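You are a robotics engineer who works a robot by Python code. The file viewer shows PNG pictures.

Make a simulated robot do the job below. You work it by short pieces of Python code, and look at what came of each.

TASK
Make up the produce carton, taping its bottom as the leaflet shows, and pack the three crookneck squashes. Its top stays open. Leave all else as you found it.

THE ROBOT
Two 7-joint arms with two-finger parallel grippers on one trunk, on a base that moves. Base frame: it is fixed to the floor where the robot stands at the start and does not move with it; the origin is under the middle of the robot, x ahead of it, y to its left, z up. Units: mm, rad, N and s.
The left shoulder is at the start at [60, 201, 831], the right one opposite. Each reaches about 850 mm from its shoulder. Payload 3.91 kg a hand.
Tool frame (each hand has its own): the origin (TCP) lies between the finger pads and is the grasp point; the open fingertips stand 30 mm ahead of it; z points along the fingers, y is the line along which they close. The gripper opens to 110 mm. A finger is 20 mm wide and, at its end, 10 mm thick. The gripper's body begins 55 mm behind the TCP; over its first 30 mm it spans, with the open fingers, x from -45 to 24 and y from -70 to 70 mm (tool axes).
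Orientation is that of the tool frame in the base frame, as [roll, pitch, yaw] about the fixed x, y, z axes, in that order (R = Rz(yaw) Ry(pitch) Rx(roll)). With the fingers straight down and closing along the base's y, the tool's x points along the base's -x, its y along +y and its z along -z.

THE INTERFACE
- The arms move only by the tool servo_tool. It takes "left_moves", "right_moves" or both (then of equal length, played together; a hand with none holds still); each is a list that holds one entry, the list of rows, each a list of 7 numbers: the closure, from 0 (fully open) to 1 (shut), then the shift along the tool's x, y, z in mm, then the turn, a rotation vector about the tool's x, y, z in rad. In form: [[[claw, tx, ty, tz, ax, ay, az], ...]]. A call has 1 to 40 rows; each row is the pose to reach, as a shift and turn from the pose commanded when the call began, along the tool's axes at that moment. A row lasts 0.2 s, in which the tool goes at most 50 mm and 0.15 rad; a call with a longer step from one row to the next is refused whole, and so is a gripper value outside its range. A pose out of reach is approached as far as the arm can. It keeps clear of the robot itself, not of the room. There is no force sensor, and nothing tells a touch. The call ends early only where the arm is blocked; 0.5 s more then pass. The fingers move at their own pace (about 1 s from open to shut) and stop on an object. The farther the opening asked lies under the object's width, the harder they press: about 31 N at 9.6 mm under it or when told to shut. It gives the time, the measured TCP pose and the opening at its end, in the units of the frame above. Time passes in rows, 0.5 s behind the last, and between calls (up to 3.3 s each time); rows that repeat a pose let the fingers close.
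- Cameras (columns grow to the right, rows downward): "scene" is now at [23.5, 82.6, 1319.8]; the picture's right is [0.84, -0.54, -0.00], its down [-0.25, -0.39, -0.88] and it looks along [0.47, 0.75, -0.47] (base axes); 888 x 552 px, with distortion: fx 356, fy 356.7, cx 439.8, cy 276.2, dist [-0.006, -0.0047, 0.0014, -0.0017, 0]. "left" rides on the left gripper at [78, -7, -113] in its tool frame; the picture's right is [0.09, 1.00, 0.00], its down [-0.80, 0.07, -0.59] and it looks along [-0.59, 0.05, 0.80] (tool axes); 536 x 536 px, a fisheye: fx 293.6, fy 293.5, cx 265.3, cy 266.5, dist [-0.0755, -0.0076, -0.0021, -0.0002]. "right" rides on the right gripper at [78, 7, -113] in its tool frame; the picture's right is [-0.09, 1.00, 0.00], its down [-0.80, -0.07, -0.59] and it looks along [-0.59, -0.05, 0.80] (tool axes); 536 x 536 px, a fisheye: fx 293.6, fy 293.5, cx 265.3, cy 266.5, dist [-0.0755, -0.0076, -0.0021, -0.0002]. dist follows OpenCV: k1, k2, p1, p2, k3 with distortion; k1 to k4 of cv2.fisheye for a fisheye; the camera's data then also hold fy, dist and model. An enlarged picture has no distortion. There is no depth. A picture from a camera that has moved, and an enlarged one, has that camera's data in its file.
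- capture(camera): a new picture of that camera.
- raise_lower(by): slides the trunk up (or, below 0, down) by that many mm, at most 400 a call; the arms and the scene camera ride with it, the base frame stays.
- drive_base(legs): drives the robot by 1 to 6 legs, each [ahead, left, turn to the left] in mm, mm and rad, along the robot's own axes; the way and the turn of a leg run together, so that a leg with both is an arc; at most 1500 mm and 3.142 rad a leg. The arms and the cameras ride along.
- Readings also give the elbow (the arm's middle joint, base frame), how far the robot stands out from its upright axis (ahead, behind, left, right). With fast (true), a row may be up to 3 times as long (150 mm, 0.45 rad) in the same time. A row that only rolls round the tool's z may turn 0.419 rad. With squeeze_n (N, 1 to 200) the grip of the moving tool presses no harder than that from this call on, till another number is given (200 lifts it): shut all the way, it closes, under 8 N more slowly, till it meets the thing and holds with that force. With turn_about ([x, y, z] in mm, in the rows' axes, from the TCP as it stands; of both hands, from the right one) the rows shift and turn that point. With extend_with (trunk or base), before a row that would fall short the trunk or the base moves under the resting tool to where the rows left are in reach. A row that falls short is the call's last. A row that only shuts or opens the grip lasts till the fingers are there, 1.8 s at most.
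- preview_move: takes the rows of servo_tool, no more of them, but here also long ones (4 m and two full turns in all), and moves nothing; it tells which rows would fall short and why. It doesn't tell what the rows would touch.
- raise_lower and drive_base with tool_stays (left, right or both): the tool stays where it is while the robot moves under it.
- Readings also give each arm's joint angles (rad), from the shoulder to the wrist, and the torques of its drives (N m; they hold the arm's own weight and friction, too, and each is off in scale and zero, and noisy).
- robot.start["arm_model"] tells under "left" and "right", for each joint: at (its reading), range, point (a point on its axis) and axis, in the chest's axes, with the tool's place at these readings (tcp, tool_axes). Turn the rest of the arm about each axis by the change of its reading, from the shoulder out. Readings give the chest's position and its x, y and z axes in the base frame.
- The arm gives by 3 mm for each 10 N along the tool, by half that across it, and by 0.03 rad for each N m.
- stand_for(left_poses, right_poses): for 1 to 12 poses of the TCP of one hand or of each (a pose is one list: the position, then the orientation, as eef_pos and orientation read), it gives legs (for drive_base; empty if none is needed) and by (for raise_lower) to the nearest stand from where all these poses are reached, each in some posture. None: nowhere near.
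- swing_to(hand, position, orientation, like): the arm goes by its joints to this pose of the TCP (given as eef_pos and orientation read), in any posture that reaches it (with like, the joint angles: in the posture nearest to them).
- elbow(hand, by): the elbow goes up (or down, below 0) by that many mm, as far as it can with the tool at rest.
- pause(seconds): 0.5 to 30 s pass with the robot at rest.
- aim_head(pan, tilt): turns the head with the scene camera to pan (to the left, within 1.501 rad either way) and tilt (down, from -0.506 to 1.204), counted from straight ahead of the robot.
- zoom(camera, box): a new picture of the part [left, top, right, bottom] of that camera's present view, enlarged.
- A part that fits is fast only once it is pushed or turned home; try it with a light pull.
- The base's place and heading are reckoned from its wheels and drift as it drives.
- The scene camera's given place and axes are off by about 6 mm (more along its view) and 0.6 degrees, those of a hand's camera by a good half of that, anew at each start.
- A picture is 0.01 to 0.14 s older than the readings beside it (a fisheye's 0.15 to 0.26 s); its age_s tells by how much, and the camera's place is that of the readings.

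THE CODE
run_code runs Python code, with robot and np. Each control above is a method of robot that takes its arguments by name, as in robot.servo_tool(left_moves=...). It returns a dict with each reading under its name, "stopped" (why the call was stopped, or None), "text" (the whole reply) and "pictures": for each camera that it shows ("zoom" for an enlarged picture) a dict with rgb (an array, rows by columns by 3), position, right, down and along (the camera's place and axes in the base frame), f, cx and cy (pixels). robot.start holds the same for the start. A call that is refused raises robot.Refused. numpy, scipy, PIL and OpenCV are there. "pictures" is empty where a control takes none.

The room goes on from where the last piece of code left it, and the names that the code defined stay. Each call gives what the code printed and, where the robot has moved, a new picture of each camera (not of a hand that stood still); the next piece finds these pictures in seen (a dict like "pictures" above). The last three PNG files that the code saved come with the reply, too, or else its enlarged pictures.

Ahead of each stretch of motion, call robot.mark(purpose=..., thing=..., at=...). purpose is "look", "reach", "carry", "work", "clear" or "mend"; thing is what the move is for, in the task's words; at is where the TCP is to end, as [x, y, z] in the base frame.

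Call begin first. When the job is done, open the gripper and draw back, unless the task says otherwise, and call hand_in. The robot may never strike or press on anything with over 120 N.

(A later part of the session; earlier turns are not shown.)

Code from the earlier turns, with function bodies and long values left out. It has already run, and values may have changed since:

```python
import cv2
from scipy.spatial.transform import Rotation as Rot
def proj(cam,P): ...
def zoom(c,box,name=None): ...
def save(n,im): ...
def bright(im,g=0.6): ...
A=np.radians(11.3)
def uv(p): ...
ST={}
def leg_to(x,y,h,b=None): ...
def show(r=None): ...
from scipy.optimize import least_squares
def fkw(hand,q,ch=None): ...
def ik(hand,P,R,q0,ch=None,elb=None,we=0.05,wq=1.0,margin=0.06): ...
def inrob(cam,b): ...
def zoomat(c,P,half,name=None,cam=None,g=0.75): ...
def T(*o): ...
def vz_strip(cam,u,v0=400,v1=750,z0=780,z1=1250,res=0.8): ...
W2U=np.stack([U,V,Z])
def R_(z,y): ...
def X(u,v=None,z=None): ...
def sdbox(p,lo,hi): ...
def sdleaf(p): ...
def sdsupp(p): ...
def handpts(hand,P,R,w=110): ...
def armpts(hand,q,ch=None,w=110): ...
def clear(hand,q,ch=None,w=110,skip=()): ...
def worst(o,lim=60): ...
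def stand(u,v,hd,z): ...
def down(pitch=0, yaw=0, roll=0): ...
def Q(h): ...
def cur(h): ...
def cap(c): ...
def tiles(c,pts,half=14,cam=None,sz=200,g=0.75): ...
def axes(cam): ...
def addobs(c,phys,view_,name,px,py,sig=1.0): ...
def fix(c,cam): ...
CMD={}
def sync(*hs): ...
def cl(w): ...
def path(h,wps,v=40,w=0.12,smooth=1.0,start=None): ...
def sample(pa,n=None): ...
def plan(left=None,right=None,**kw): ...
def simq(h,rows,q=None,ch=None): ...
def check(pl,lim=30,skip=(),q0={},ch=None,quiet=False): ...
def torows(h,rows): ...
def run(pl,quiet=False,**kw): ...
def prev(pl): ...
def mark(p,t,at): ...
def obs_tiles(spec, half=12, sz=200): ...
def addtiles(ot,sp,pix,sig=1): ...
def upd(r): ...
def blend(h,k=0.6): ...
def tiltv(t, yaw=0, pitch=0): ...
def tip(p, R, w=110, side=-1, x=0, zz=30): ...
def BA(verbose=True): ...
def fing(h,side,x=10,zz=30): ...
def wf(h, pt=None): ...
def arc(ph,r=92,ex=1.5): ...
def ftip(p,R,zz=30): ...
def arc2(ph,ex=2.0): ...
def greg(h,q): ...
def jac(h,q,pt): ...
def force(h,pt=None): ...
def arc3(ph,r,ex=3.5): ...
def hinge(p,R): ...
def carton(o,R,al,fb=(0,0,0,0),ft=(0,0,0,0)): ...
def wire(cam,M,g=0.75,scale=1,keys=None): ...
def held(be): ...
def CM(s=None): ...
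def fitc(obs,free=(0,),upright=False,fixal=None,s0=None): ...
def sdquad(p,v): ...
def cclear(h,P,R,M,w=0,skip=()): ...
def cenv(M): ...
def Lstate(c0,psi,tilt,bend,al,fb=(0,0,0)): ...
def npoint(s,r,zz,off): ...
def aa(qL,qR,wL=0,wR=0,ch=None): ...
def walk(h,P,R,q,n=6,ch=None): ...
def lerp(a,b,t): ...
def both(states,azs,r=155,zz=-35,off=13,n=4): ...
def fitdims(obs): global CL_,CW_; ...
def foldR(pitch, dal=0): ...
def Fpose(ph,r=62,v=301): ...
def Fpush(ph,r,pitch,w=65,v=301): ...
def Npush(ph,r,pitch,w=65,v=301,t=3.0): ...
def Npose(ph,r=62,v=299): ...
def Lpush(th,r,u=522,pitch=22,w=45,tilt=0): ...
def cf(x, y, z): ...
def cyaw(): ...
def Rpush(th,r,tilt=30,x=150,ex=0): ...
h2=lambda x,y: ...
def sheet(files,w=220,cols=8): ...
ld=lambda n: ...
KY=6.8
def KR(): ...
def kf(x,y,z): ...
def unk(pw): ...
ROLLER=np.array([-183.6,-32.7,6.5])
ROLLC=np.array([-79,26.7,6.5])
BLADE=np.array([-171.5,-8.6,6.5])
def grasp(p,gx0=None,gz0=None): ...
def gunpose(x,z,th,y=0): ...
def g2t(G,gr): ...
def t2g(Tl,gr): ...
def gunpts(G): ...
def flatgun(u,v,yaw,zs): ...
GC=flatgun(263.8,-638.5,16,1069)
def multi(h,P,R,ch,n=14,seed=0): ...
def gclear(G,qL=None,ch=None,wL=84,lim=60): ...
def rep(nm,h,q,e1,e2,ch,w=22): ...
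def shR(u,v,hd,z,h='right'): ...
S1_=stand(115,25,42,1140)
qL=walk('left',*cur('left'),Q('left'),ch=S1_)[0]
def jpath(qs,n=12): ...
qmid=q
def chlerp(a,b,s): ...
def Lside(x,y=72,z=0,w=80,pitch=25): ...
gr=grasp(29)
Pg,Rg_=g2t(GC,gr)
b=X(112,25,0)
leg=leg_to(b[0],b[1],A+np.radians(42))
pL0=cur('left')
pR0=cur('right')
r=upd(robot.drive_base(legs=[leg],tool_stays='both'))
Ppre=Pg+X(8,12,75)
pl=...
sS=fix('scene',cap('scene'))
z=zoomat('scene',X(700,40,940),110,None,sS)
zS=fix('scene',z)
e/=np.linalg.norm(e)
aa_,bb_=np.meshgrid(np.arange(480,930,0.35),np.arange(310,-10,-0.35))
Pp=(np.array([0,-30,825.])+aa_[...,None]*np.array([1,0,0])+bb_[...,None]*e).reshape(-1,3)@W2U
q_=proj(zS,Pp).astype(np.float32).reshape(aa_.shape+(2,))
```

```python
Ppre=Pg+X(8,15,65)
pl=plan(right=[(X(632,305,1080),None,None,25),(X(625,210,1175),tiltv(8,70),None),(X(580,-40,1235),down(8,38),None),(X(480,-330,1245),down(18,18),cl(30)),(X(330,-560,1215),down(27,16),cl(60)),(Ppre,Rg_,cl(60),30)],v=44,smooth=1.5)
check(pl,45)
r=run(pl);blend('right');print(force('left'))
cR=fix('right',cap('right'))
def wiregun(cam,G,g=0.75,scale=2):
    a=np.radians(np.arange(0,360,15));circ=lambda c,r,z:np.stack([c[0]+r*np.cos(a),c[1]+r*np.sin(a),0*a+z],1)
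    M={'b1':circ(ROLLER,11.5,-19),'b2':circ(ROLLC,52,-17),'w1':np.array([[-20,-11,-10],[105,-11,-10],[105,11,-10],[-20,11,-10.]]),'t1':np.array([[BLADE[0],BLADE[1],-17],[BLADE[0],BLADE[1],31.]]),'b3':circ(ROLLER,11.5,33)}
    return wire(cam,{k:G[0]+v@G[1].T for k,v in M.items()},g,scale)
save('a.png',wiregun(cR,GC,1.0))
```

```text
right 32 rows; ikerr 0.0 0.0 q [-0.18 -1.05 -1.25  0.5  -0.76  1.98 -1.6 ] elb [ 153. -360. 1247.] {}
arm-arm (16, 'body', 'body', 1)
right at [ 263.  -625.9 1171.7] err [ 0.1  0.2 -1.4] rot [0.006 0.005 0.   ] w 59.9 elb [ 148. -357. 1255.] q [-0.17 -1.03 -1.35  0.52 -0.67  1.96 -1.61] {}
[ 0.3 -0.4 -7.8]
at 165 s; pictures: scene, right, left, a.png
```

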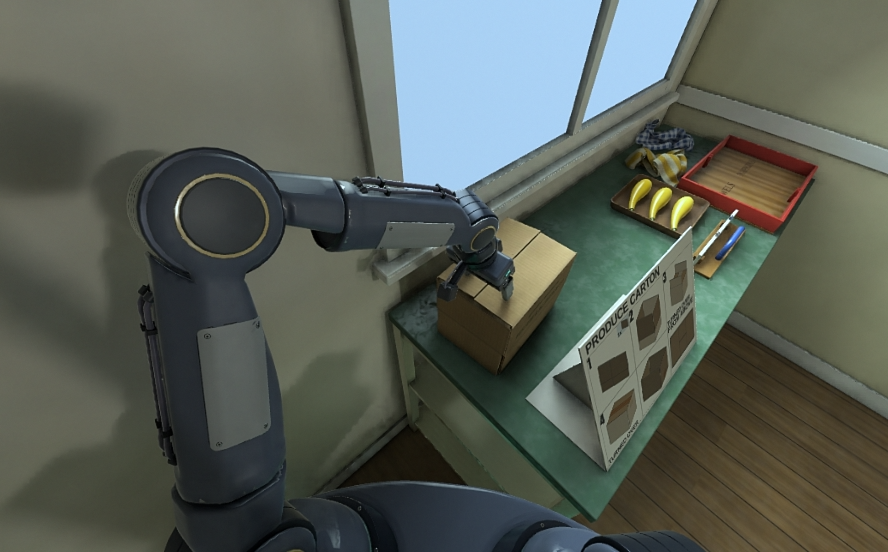

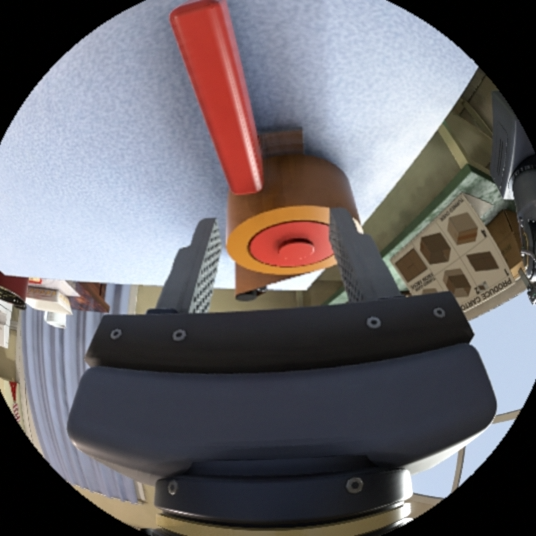

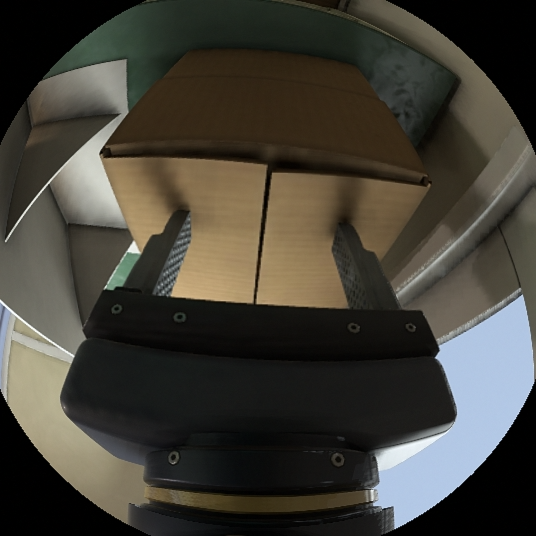

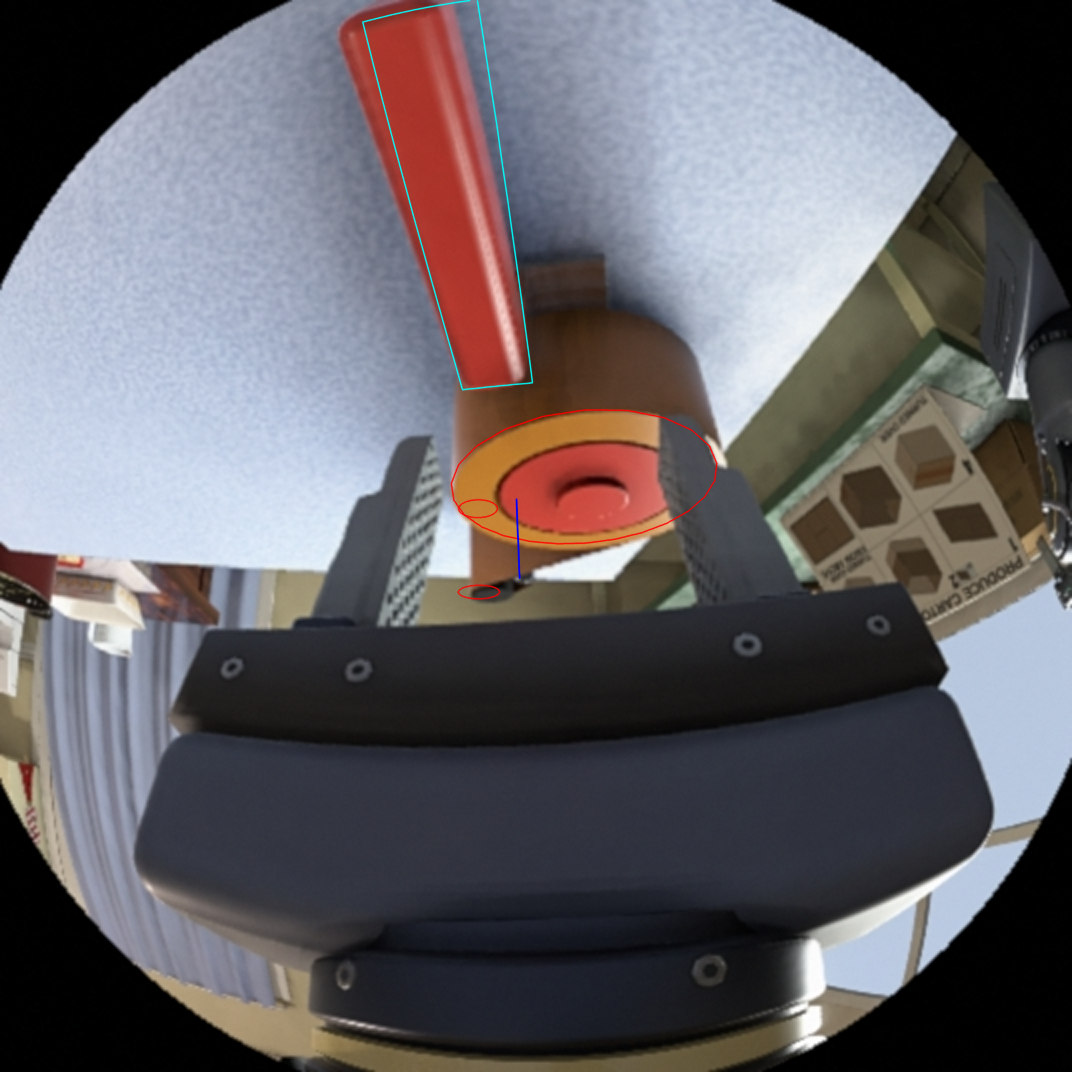

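```python
z1=fix('right',zoom('right',[140,0,380,240]));z2=fix('right',zoom('right',[210,190,340,320]))
def fitgun(cam,obs,x0):
    def f(x):
        G=flatgun(*x);e=[]
        for pg,px,py,w in obs: e+=list((proj(cam,G[0]+G[1]@np.array(pg,float))[0]-[px,py])*w)
        return np.array(e+[0.3*(x[3]-x0[3])])
    r=least_squares(f,x0);print(r.x.round(1),f(r.x).round(1));return r.x
x=fitgun(cR,[((-20,0,-10),*h2(494,387),1),((104,0,-10),*h2(398,8),0.5),((*ROLLER[:2],-19),*h2(487,594),1),((*ROLLC[:2],-17),*h2(584,479),1)],np.array([263.8,-638.5,16,1069]))
G2=flatgun(*x)
save('a.png',wiregun(z1,G2,1.0));save('b.png',wiregun(z2,G2,0.7));show()
```

```text
[ 263.  -640.2   17.6 1068.7] [-0.3 -2.2 -0.5  1.1 -1.1 -1.7  1.7  3.3 -0.1]
t 165.1 stopped None base [107.9    45.9     0.935] uv [114.802  23.868] chest 1107.3 out [554.0, 474.0, 293.0, 630.0]
  left [ 519.   329.5 1049.2] z [ 0.382  0.052 -0.923] y [-0.116  0.993  0.008] w 84.5 elb [ 165.  350. 1382.] q [-0.42  0.69  0.18  1.61 -0.6   0.71  0.3 ]
  right [ 263.  -625.9 1171.7] z [ 0.462  0.139 -0.876] y [-0.276  0.961  0.008] w 59.9 elb [ 148. -357. 1255.] q [-0.17 -1.03 -1.35  0.52 -0.67  1.96 -1.61]
at 165 s; pictures: a.png, b.png
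```

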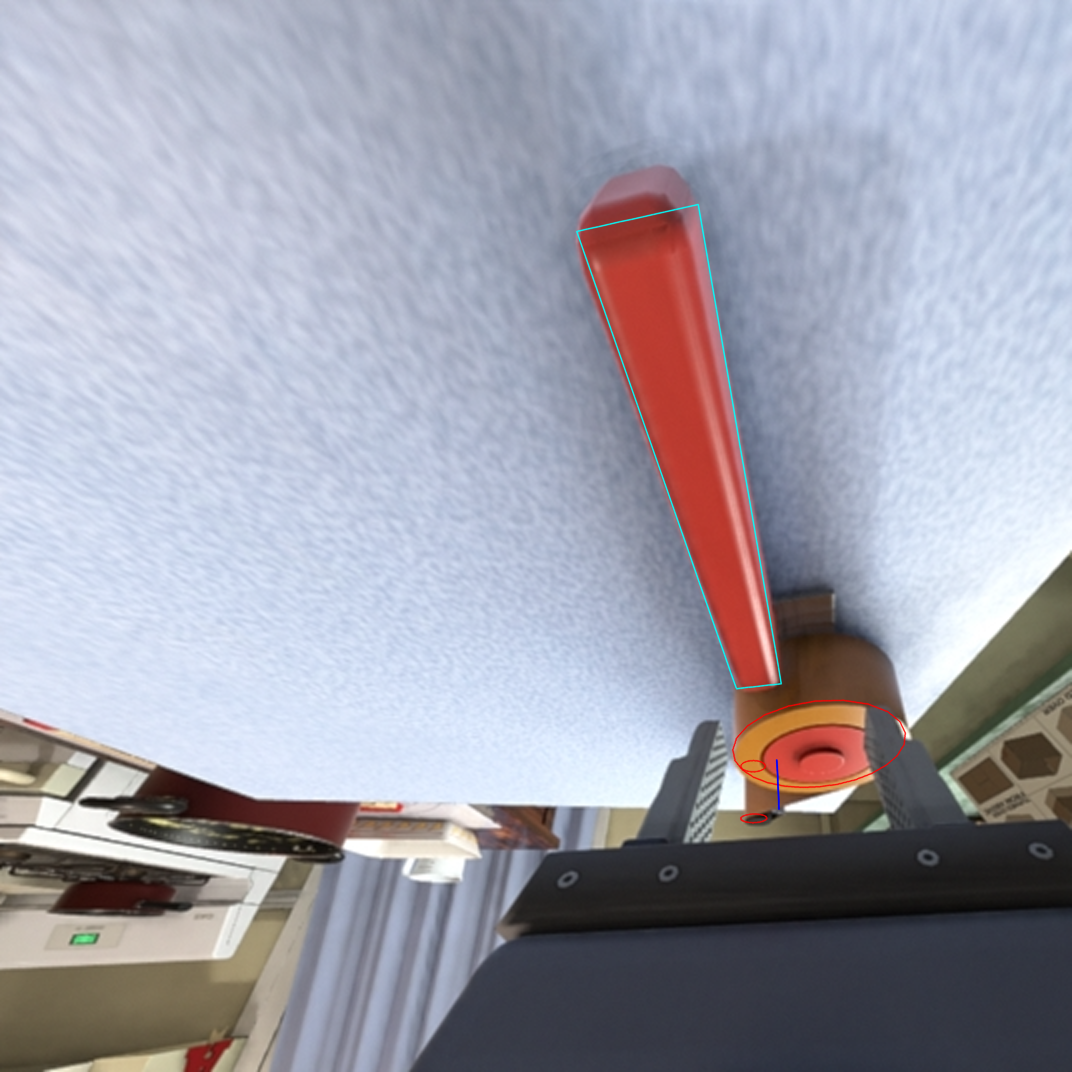

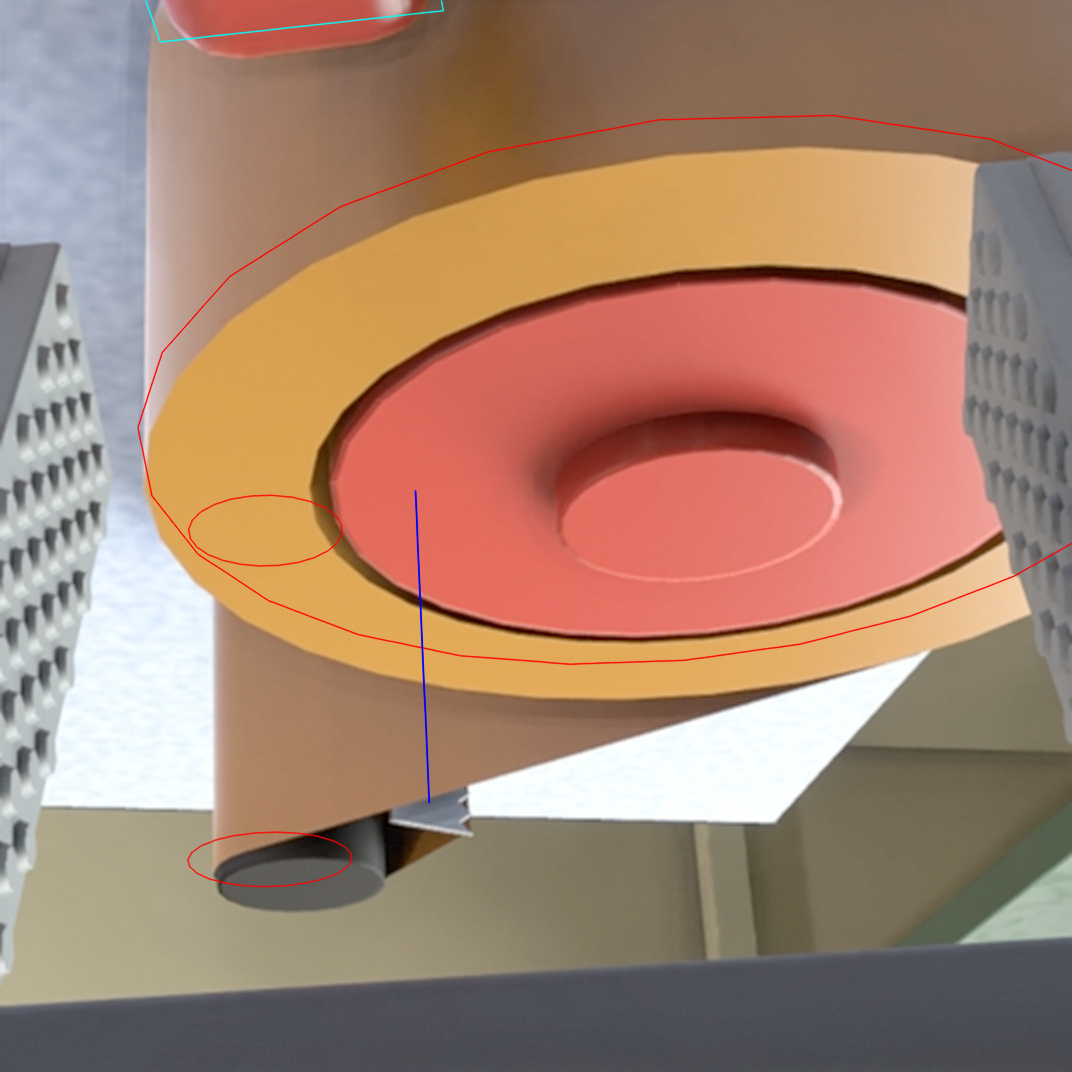

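```python
GC=flatgun(262.5,-640.0,17.8,1070);Pg,Rg_=g2t(GC,gr)
mark('reach','tape dispenser',Pg)
pl=plan(right=[(Pg+X(-4,0,28),Rg_,cl(48),25),(Pg,Rg_,cl(46),14)],smooth=0.8)
pl['right']+=[(Pg,Rg_,1.0)]
check(pl,5);r=run(pl,squeeze_n=200)
cR=fix('right',cap('right'));save('a.png',wiregun(cR,t2g(cur('right'),gr),1.0))
tq_a=np.array(ST['right_joint torques']);print(tq_a,force('right'))
```

```text
right 7 rows; ikerr 0.0 0.0 q [-0.2  -1.12 -1.38  0.55 -0.72  1.87 -1.69] elb [ 141. -368. 1224.] {}
arm-arm (266, 'sh', 'sh', 0)
right at [ 251.9 -643.2 1109.6] err [-1.7 -0.4  0.5] rot [-0.    -0.004 -0.001] w 22.0 elb [ 144. -365. 1224.] q [-0.21 -1.13 -1.38  0.53 -0.73  1.88 -1.7 ] {'ctop': (8, 'fing')}
[ 6.95 17.68  4.19 -2.27  0.42 -0.15 -0.05] [-0.9 -1.2  0.7]
at 168 s; pictures: scene, right, a.png
```

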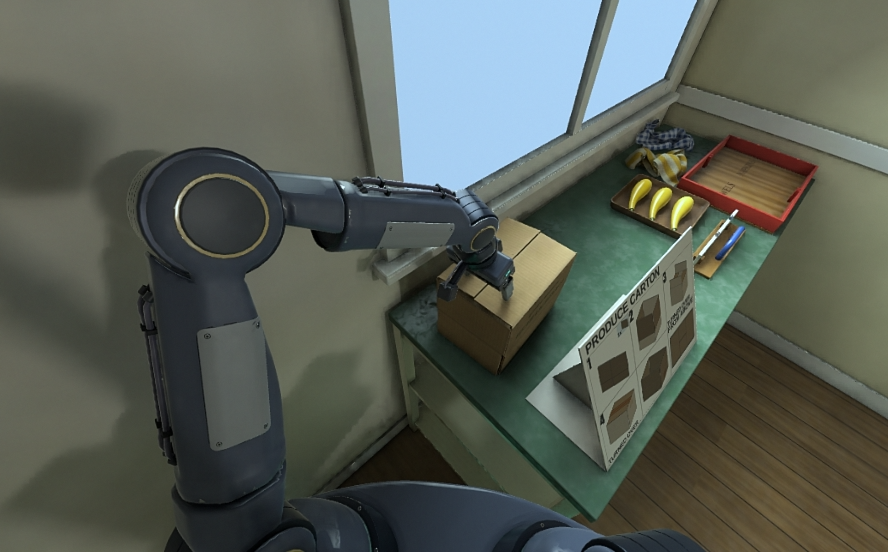

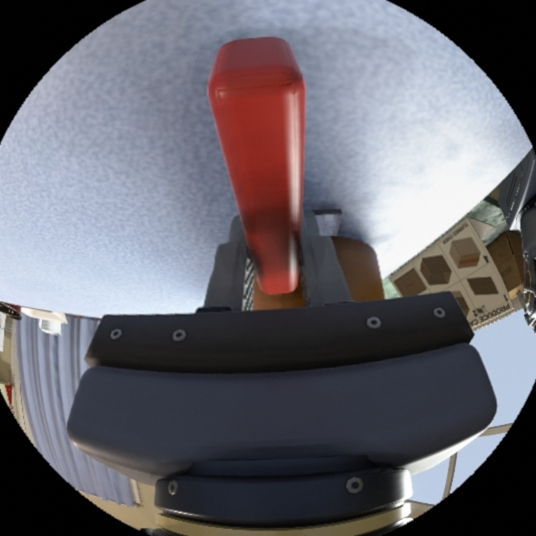

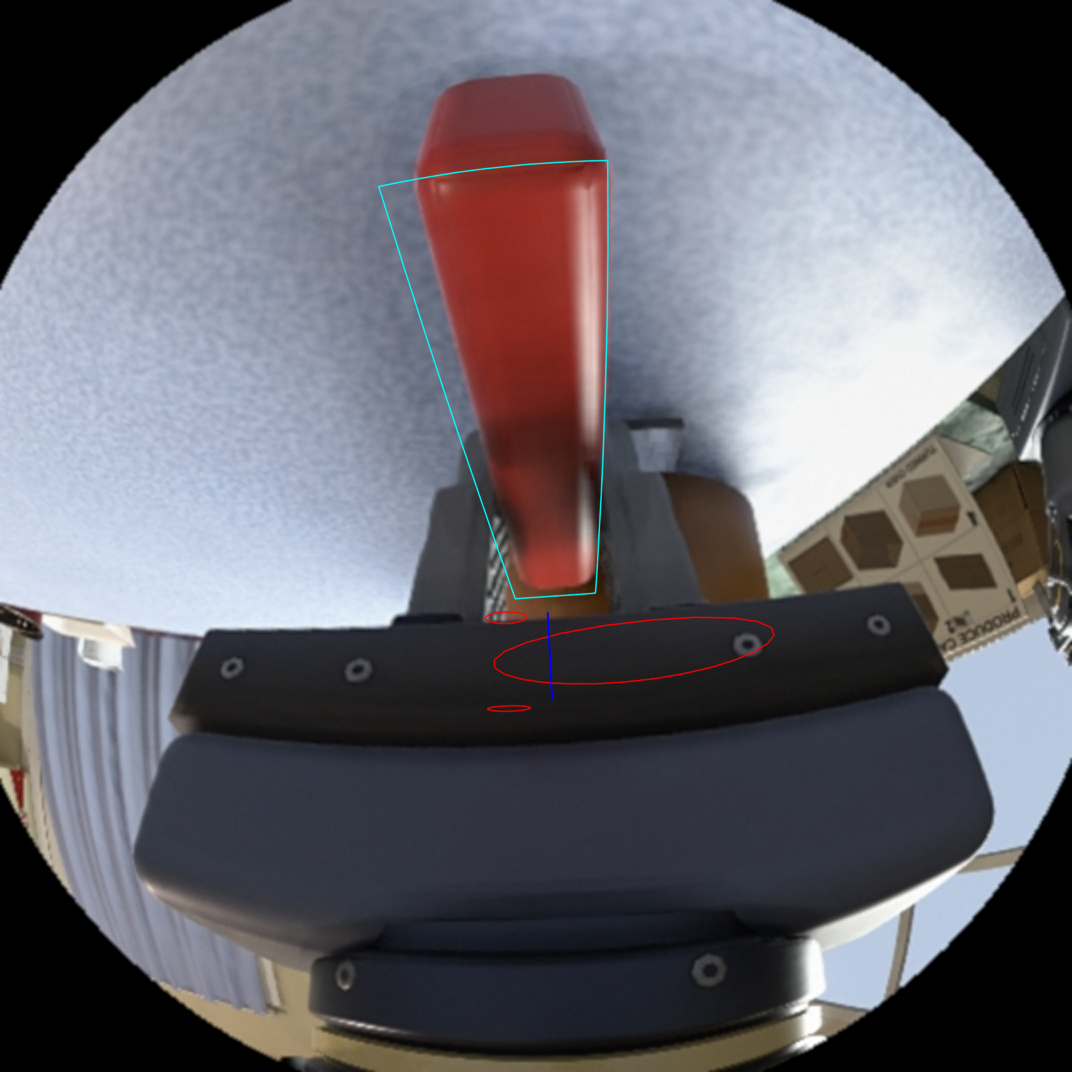

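```python
REF0=cR['rgb'].copy()
mark('carry','tape dispenser',g2t(gunpose(280,-58,-8),gr)[0])
pl=plan(right=[(Pg+X(0,4,20),None,None,14),(Pg+X(15,35,70),None,None,25)],smooth=1.0)
check(pl,5);r=run(pl)
def slip(ref=None,name='a.png'):
    c=cap('right');ref=REF0 if ref is None else ref
    def m(im):
        im=im.astype(float);return ((im[...,0]>1.35*im[...,1]+5)&(im[...,0]>1.3*im[...,2])&(np.abs(im[...,1]-im[...,2])<0.35*im[...,1]+10)).astype(np.uint8)
    a,b=m(ref)[:200,150:380],m(c['rgb'])[:200,150:380]
    out=cv2.resize(bright(c['rgb'],0.8),None,fx=2,fy=2,interpolation=cv2.INTER_CUBIC)
    for cn in cv2.findContours(m(ref),cv2.RETR_EXTERNAL,cv2.CHAIN_APPROX_NONE)[0]:
        if len(cn)>200: cv2.polylines(out,[cn*2],True,(0,255,255),1)
    if name: save(name,out)
    return c
c=slip();print(np.array(ST['right_joint torques'])-tq_a,force('right'),force('left'))
```

```text
right 6 rows; ikerr 0.0 0.0 q [-0.08 -1.02 -1.3   0.66 -0.64  1.92 -1.57] elb [ 134. -343. 1265.] {}
arm-arm (266, 'sh', 'sh', 0)
right at [ 267.7 -609.2 1178.5] err [-0.9 -1.3 -0.6] rot [ 0.001 -0.002 -0.002] w 22.0 elb [ 141. -342. 1266.] q [-0.1  -1.02 -1.3   0.63 -0.65  1.93 -1.58] {}
[-0.8  -0.91  0.56 -1.07  0.8   0.36  0.13] [0.3 0.9 5. ] [-0.  -0.8 -7.2]
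at 169 s; pictures: scene, right, a.png
```

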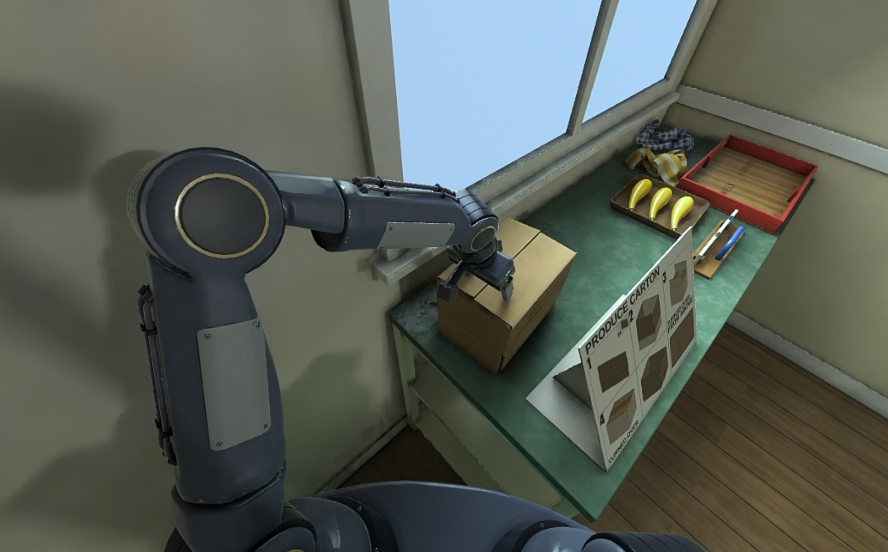

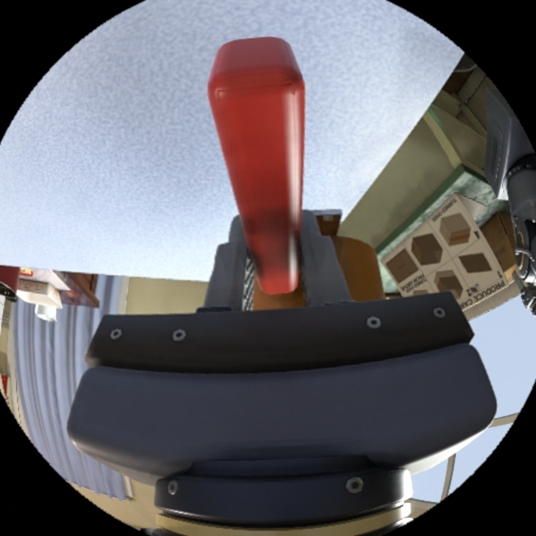

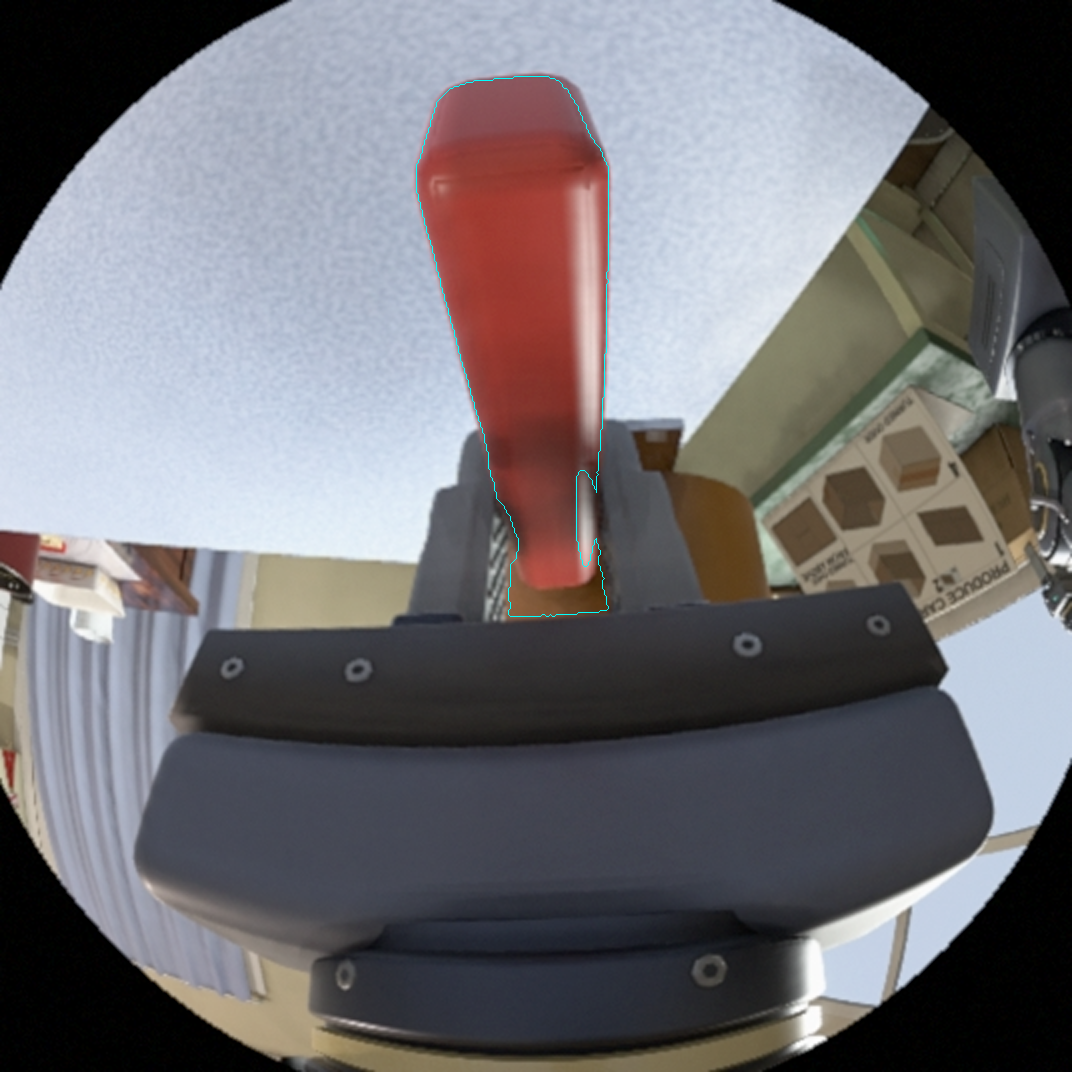

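```python
qL=Q('left');q0=Q('right')
Ga=gunpose(296,25,-4,-70);Pa,Ra=g2t(Ga,gr)
qa=ik('right',Pa,Ra,np.array([0.2,0.8,0.3,0.7,0.3,1.4,1.9]),wq=0.3)[0];qa,e1,e2=ik('right',Pa,Ra,qa);print(qa.round(2),e1,e2)
qm=(q0+qa)/2+np.array([0.1,-0.05,0,0.25,0,-0.12,0.1])
wps=[]
for q in jpath([q0,qm,qa],13)[1:]:
    P,R,pts,_=fkw('right',q);G=t2g((P,R),gr);wps.append((P,R,None))
    print(q.round(2),'tcp',uv(P).round(),'roller',uv(G[0]+G[1]@ROLLER).round(),'gx',uv(G[1][:,0]).round(2),gclear(G,qL,None,lim=100),worst(clear('right',q,None,22),60))
wps[-1]=(Pa,Ra,None)
pl=plan(right=wps,v=42,w=0.11,smooth=2.0);check(pl,45);prev(pl)
```

```text
[0.3  0.96 0.33 0.33 0.37 1.43 1.99] 9.08680791610267e-07 5.125509165164945e-09
[-0.04 -0.88 -1.18  0.67 -0.57  1.87 -1.28] tcp [ 325. -594. 1264.] roller [ 521. -599. 1264.] gx [-0.99 -0.14 -0.03] {'axis': 595} {}
[ 0.01 -0.74 -1.05  0.71 -0.49  1.8  -0.98] tcp [ 392. -558. 1340.] roller [ 584. -590. 1351.] gx [-1.   -0.01 -0.09] {'axis': 596} {}
[ 0.06 -0.6  -0.92  0.73 -0.41  1.74 -0.69] tcp [ 466. -505. 1400.] roller [ 653. -558. 1421.] gx [-0.98  0.11 -0.14] {'axis': 567} {}
[ 0.11 -0.45 -0.79  0.75 -0.33  1.68 -0.39] tcp [ 544. -436. 1441.] roller [ 725. -505. 1466.] gx [-0.96  0.2  -0.18] {'axis': 546} {}
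[ 0.15 -0.3  -0.66  0.75 -0.25  1.62 -0.09] tcp [ 622. -353. 1461.] roller [ 798. -436. 1482.] gx [-0.95  0.27 -0.18] {'axis': 538} {}
[ 0.19 -0.14 -0.53  0.74 -0.17  1.58  0.2 ] tcp [ 694. -260. 1460.] roller [ 866. -353. 1465.] gx [-0.93  0.34 -0.12] {'axis': 546} {}
[ 0.22  0.03 -0.39  0.71 -0.08  1.54  0.5 ] tcp [ 756. -159. 1441.] roller [ 924. -257. 1417.] gx [-0.92  0.39  0.01] {'axis': 567} {}
[ 0.25  0.21 -0.25  0.65  0.01  1.51  0.8 ] tcp [ 801.  -54. 1408.] roller [ 960. -149. 1343.] gx [-0.89  0.4   0.21] {'axis': 598} {}
[ 0.27  0.39 -0.11  0.58  0.1   1.48  1.09] tcp [ 829.   49. 1366.] roller [ 965.  -34. 1252.] gx [-0.81  0.37  0.46] {'axis': 634} {}
[0.28 0.58 0.04 0.5  0.19 1.46 1.39] tcp [ 839.  143. 1320.] roller [ 934.   83. 1159.] gx [-0.63  0.28  0.73] {'leaf': (61, 'roller'), 'axis': 673} {}
[0.29 0.76 0.18 0.42 0.28 1.45 1.69] tcp [ 837.  224. 1274.] roller [ 869.  194. 1083.] gx [-0.33  0.16  0.93] {'leaf': (41, 'roller'), 'axis': 714} {}
[0.3  0.96 0.33 0.33 0.37 1.43 1.99] tcp [ 830.  288. 1231.] roller [ 784.  290. 1041.] gx [0.07 0.01 1.  ] {'axis': 708} {}
right 39 rows; ikerr 0.0 0.0 q [ 0.24  0.95 -0.05  0.33  0.72  1.46  1.94] elb [ 576.   -7. 1270.] {}
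arm-arm (224, 'wr', 'el', 37)
every row is in reach
at 169 s; pictures: scene
```

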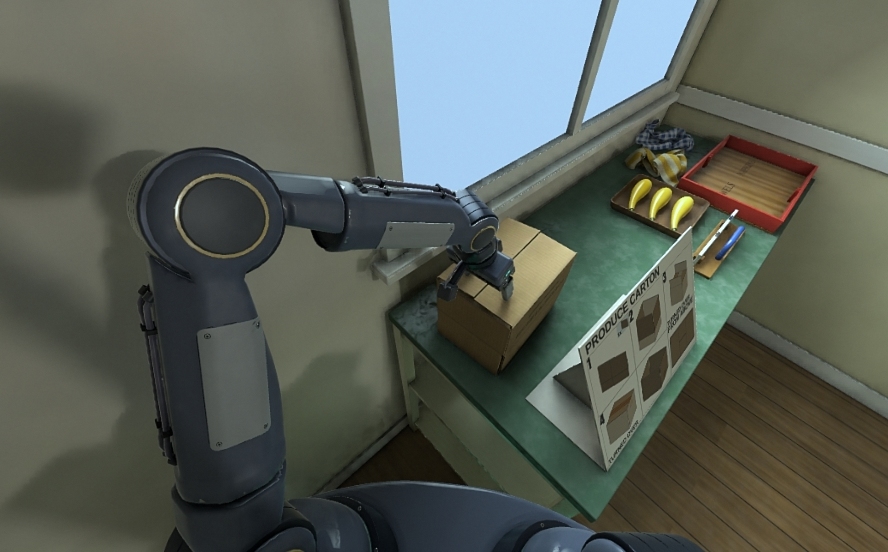

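```python
PP=[(320,-582,1240),(390,-525,1285),(470,-450,1312),(550,-365,1328),(625,-275,1338),(688,-185,1345),(740,-92,1350),(780,0,1352),(808,85,1345),(824,165,1322),(830,238,1282)]
w2=[(X(p),w[1],None) for p,w in zip(PP,wps)]+[wps[-1]]
pl=plan(right=w2,v=42,w=0.11,smooth=2.0);check(pl,45)
print(min((gclear(t2g(r[:2],gr),lim=1e4)['leaf'],i) for i,r in enumerate(pl['right'])),min((gclear(t2g(r[:2],gr),lim=1e4)['ctop'],i) for i,r in enumerate(pl['right'])))
pv=robot.preview_move(right_moves=[torows('right',pl['right'][:40])])['text'];print(pv)
if 'every row' in pv and min(gclear(t2g(r[:2],gr),lim=1e4)['leaf'][0] for r in pl['right'])>40:
    r=run(pl);blend('right');c=slip()
    sS=fix('scene',cap('scene'));G=t2g(cur('right'),gr)
    z=fix('scene',zoomat('scene',G[0]+G[1]@np.array([-110,0,0]),55,None,sS));save('b.png',wiregun(z,G,0.7,1))
```

```text
right 38 rows; ikerr 0.0 0.0 q [0.33 0.97 0.52 0.33 0.2  1.42 2.01] elb [ 588.  -26. 1256.] {}
arm-arm (240, 'body', 'el', 36)
((36, 'roller'), 30) ((68, 'roll'), 0)
every row is in reach
at 169 s; pictures: scene
```

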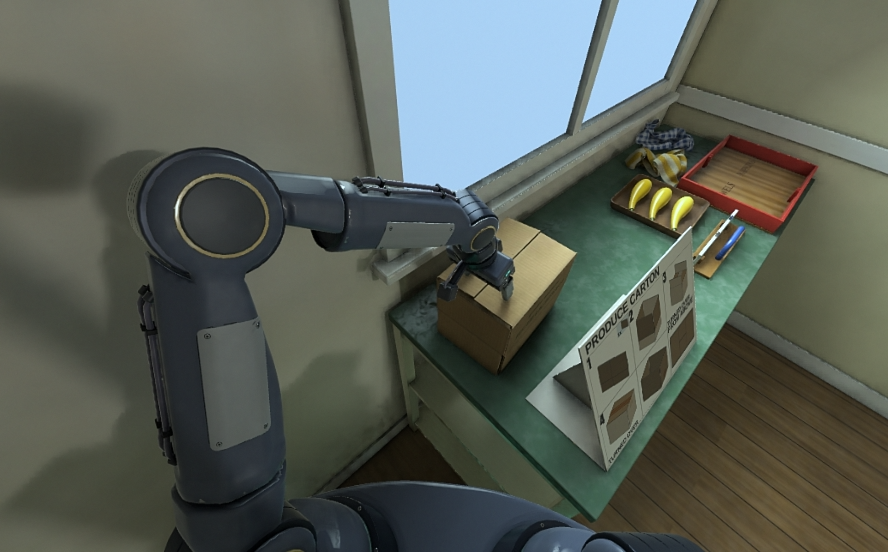

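```python
PP=[(320,-582,1240),(390,-525,1285),(470,-450,1315),(550,-365,1335),(625,-275,1350),(688,-185,1360),(740,-92,1368),(778,0,1372),(803,85,1368),(817,168,1345),(824,244,1298)]
w2=[(X(p),w[1],None) for p,w in zip(PP,wps)]+[wps[-1]]
pl=plan(right=w2,v=42,w=0.11,smooth=2.0);check(pl,45)
mc=min((gclear(t2g(r[:2],gr),lim=1e4)['leaf'],i) for i,r in enumerate(pl['right']));print(mc)
pv=robot.preview_move(right_moves=[torows('right',pl['right'][:40])])['text'];print(pv)
if 'every row' in pv and mc[0][0]>45:
    r=run(pl);blend('right');c=slip()
    sS=fix('scene',cap('scene'));G=t2g(cur('right'),gr)
    z=fix('scene',zoomat('scene',G[0]+G[1]@np.array([-110,0,0]),55,None,sS));save('b.png',wiregun(z,G,0.7,1))
```

```text
right 38 rows; ikerr 0.0 0.0 q [0.34 0.97 0.55 0.33 0.17 1.42 2.02] elb [ 589.  -27. 1255.] {}
arm-arm (240, 'body', 'el', 37)
((52, 'roller'), 30)
every row is in reach
right at [ 830.1  289.7 1230.3] err [-0.2  1.9 -0.8] rot [-0.006 -0.002  0.   ] w 22.0 elb [ 592.  -29. 1258.] q [0.36 0.95 0.6  0.36 0.13 1.4  2.02] {}
at 177 s; pictures: scene, right, a.png, b.png
```

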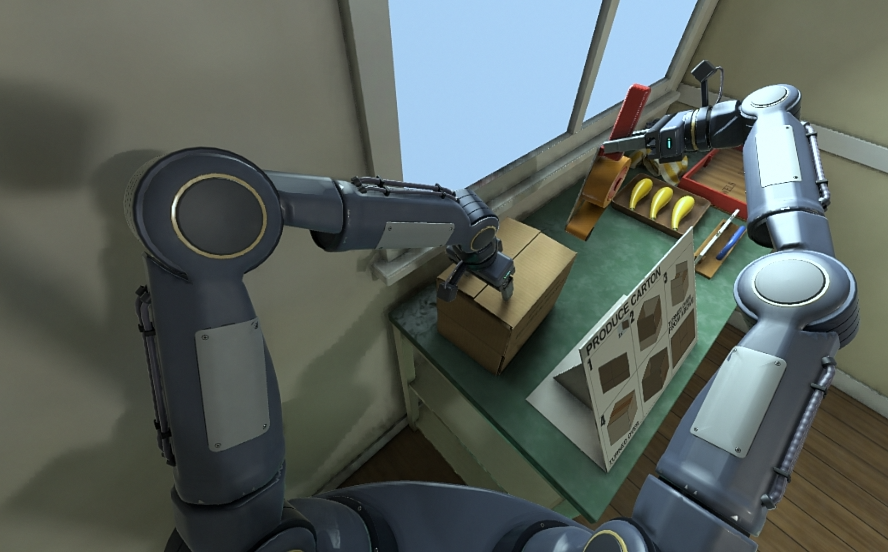

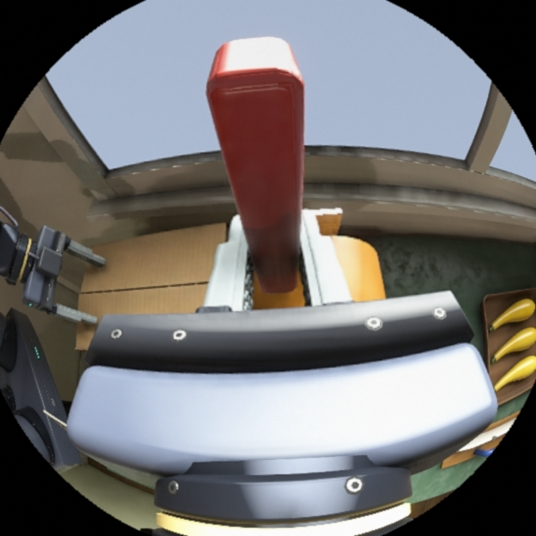

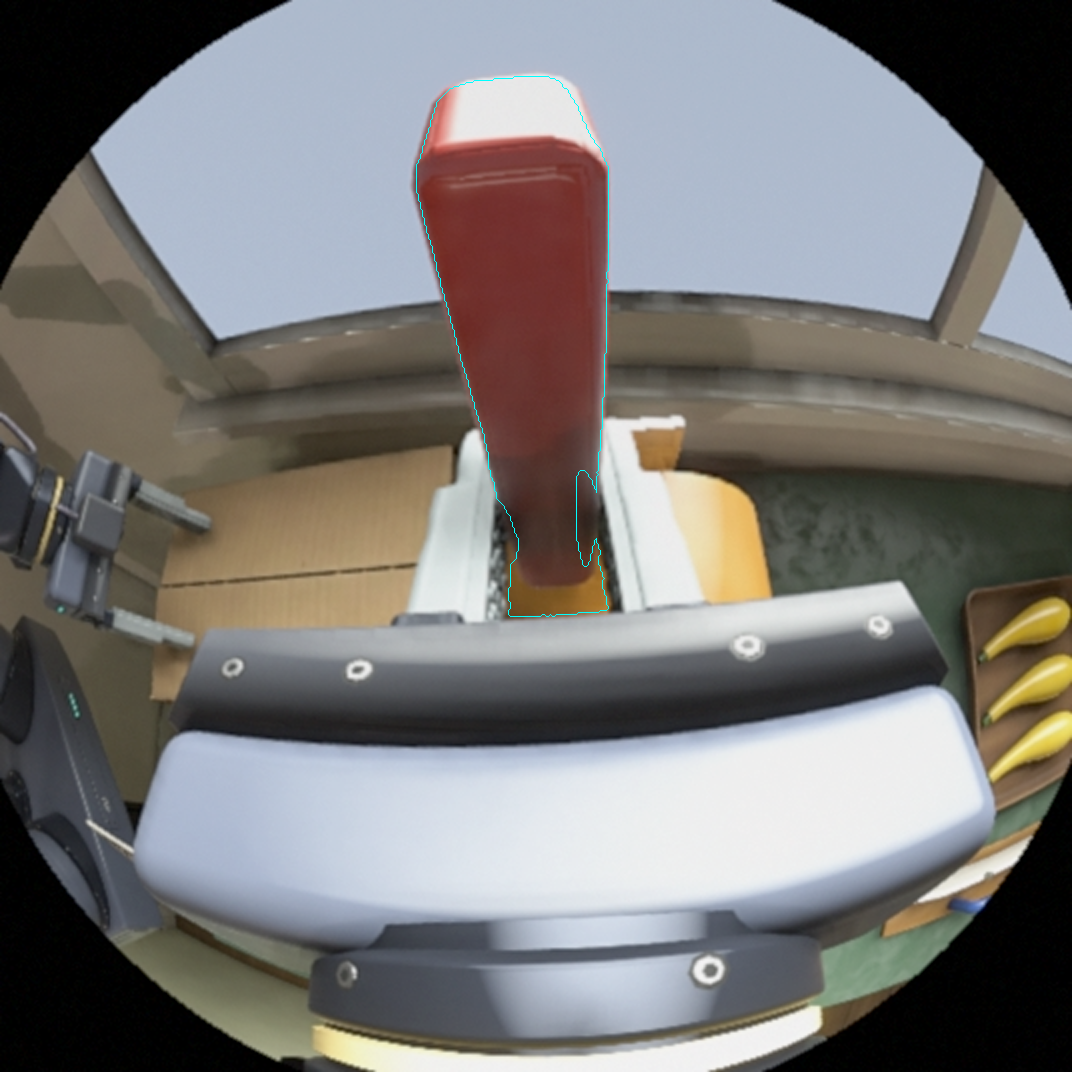

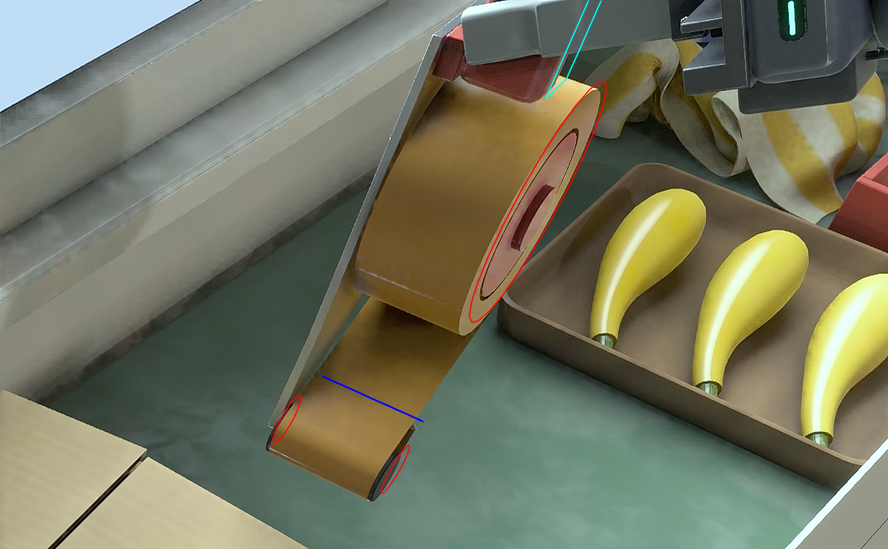

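```python
PT1=dict(scene=sS,right=fix('right',c))
zA=fix('scene',zoomat('scene',X(kf(275,-45,15)),30,None,sS))
save('a.png',wiregun(zA,G,0.7,1.5))
zB=fix('right',zoom('right',[60,190,260,390]));save('b.png',cv2.resize(zB['rgb'],None,fx=2,fy=2,interpolation=cv2.INTER_CUBIC))
zC=fix('scene',zoomat('scene',X(kf(128,0,-10)),62,None,sS))
KM=lambda:{'w':np.array([X(kf(*p)) for p in[(0,-92,0),(256,-92,0),(256,92,0),(0,92,0)]]),'b':np.array([X(kf(0,0,0)),X(kf(256,0,0))])}
save('c.png',wire(zC,KM(),0.7,1.5))
PT1['trayR']=fix('right',zoom('right',[416,260,536,420]));PT1['trayS']=fix('scene',zoomat('scene',X(1340,280,840),40,None,sS))
```

```text
at 177 s; pictures: a.png, b.png, c.png
```

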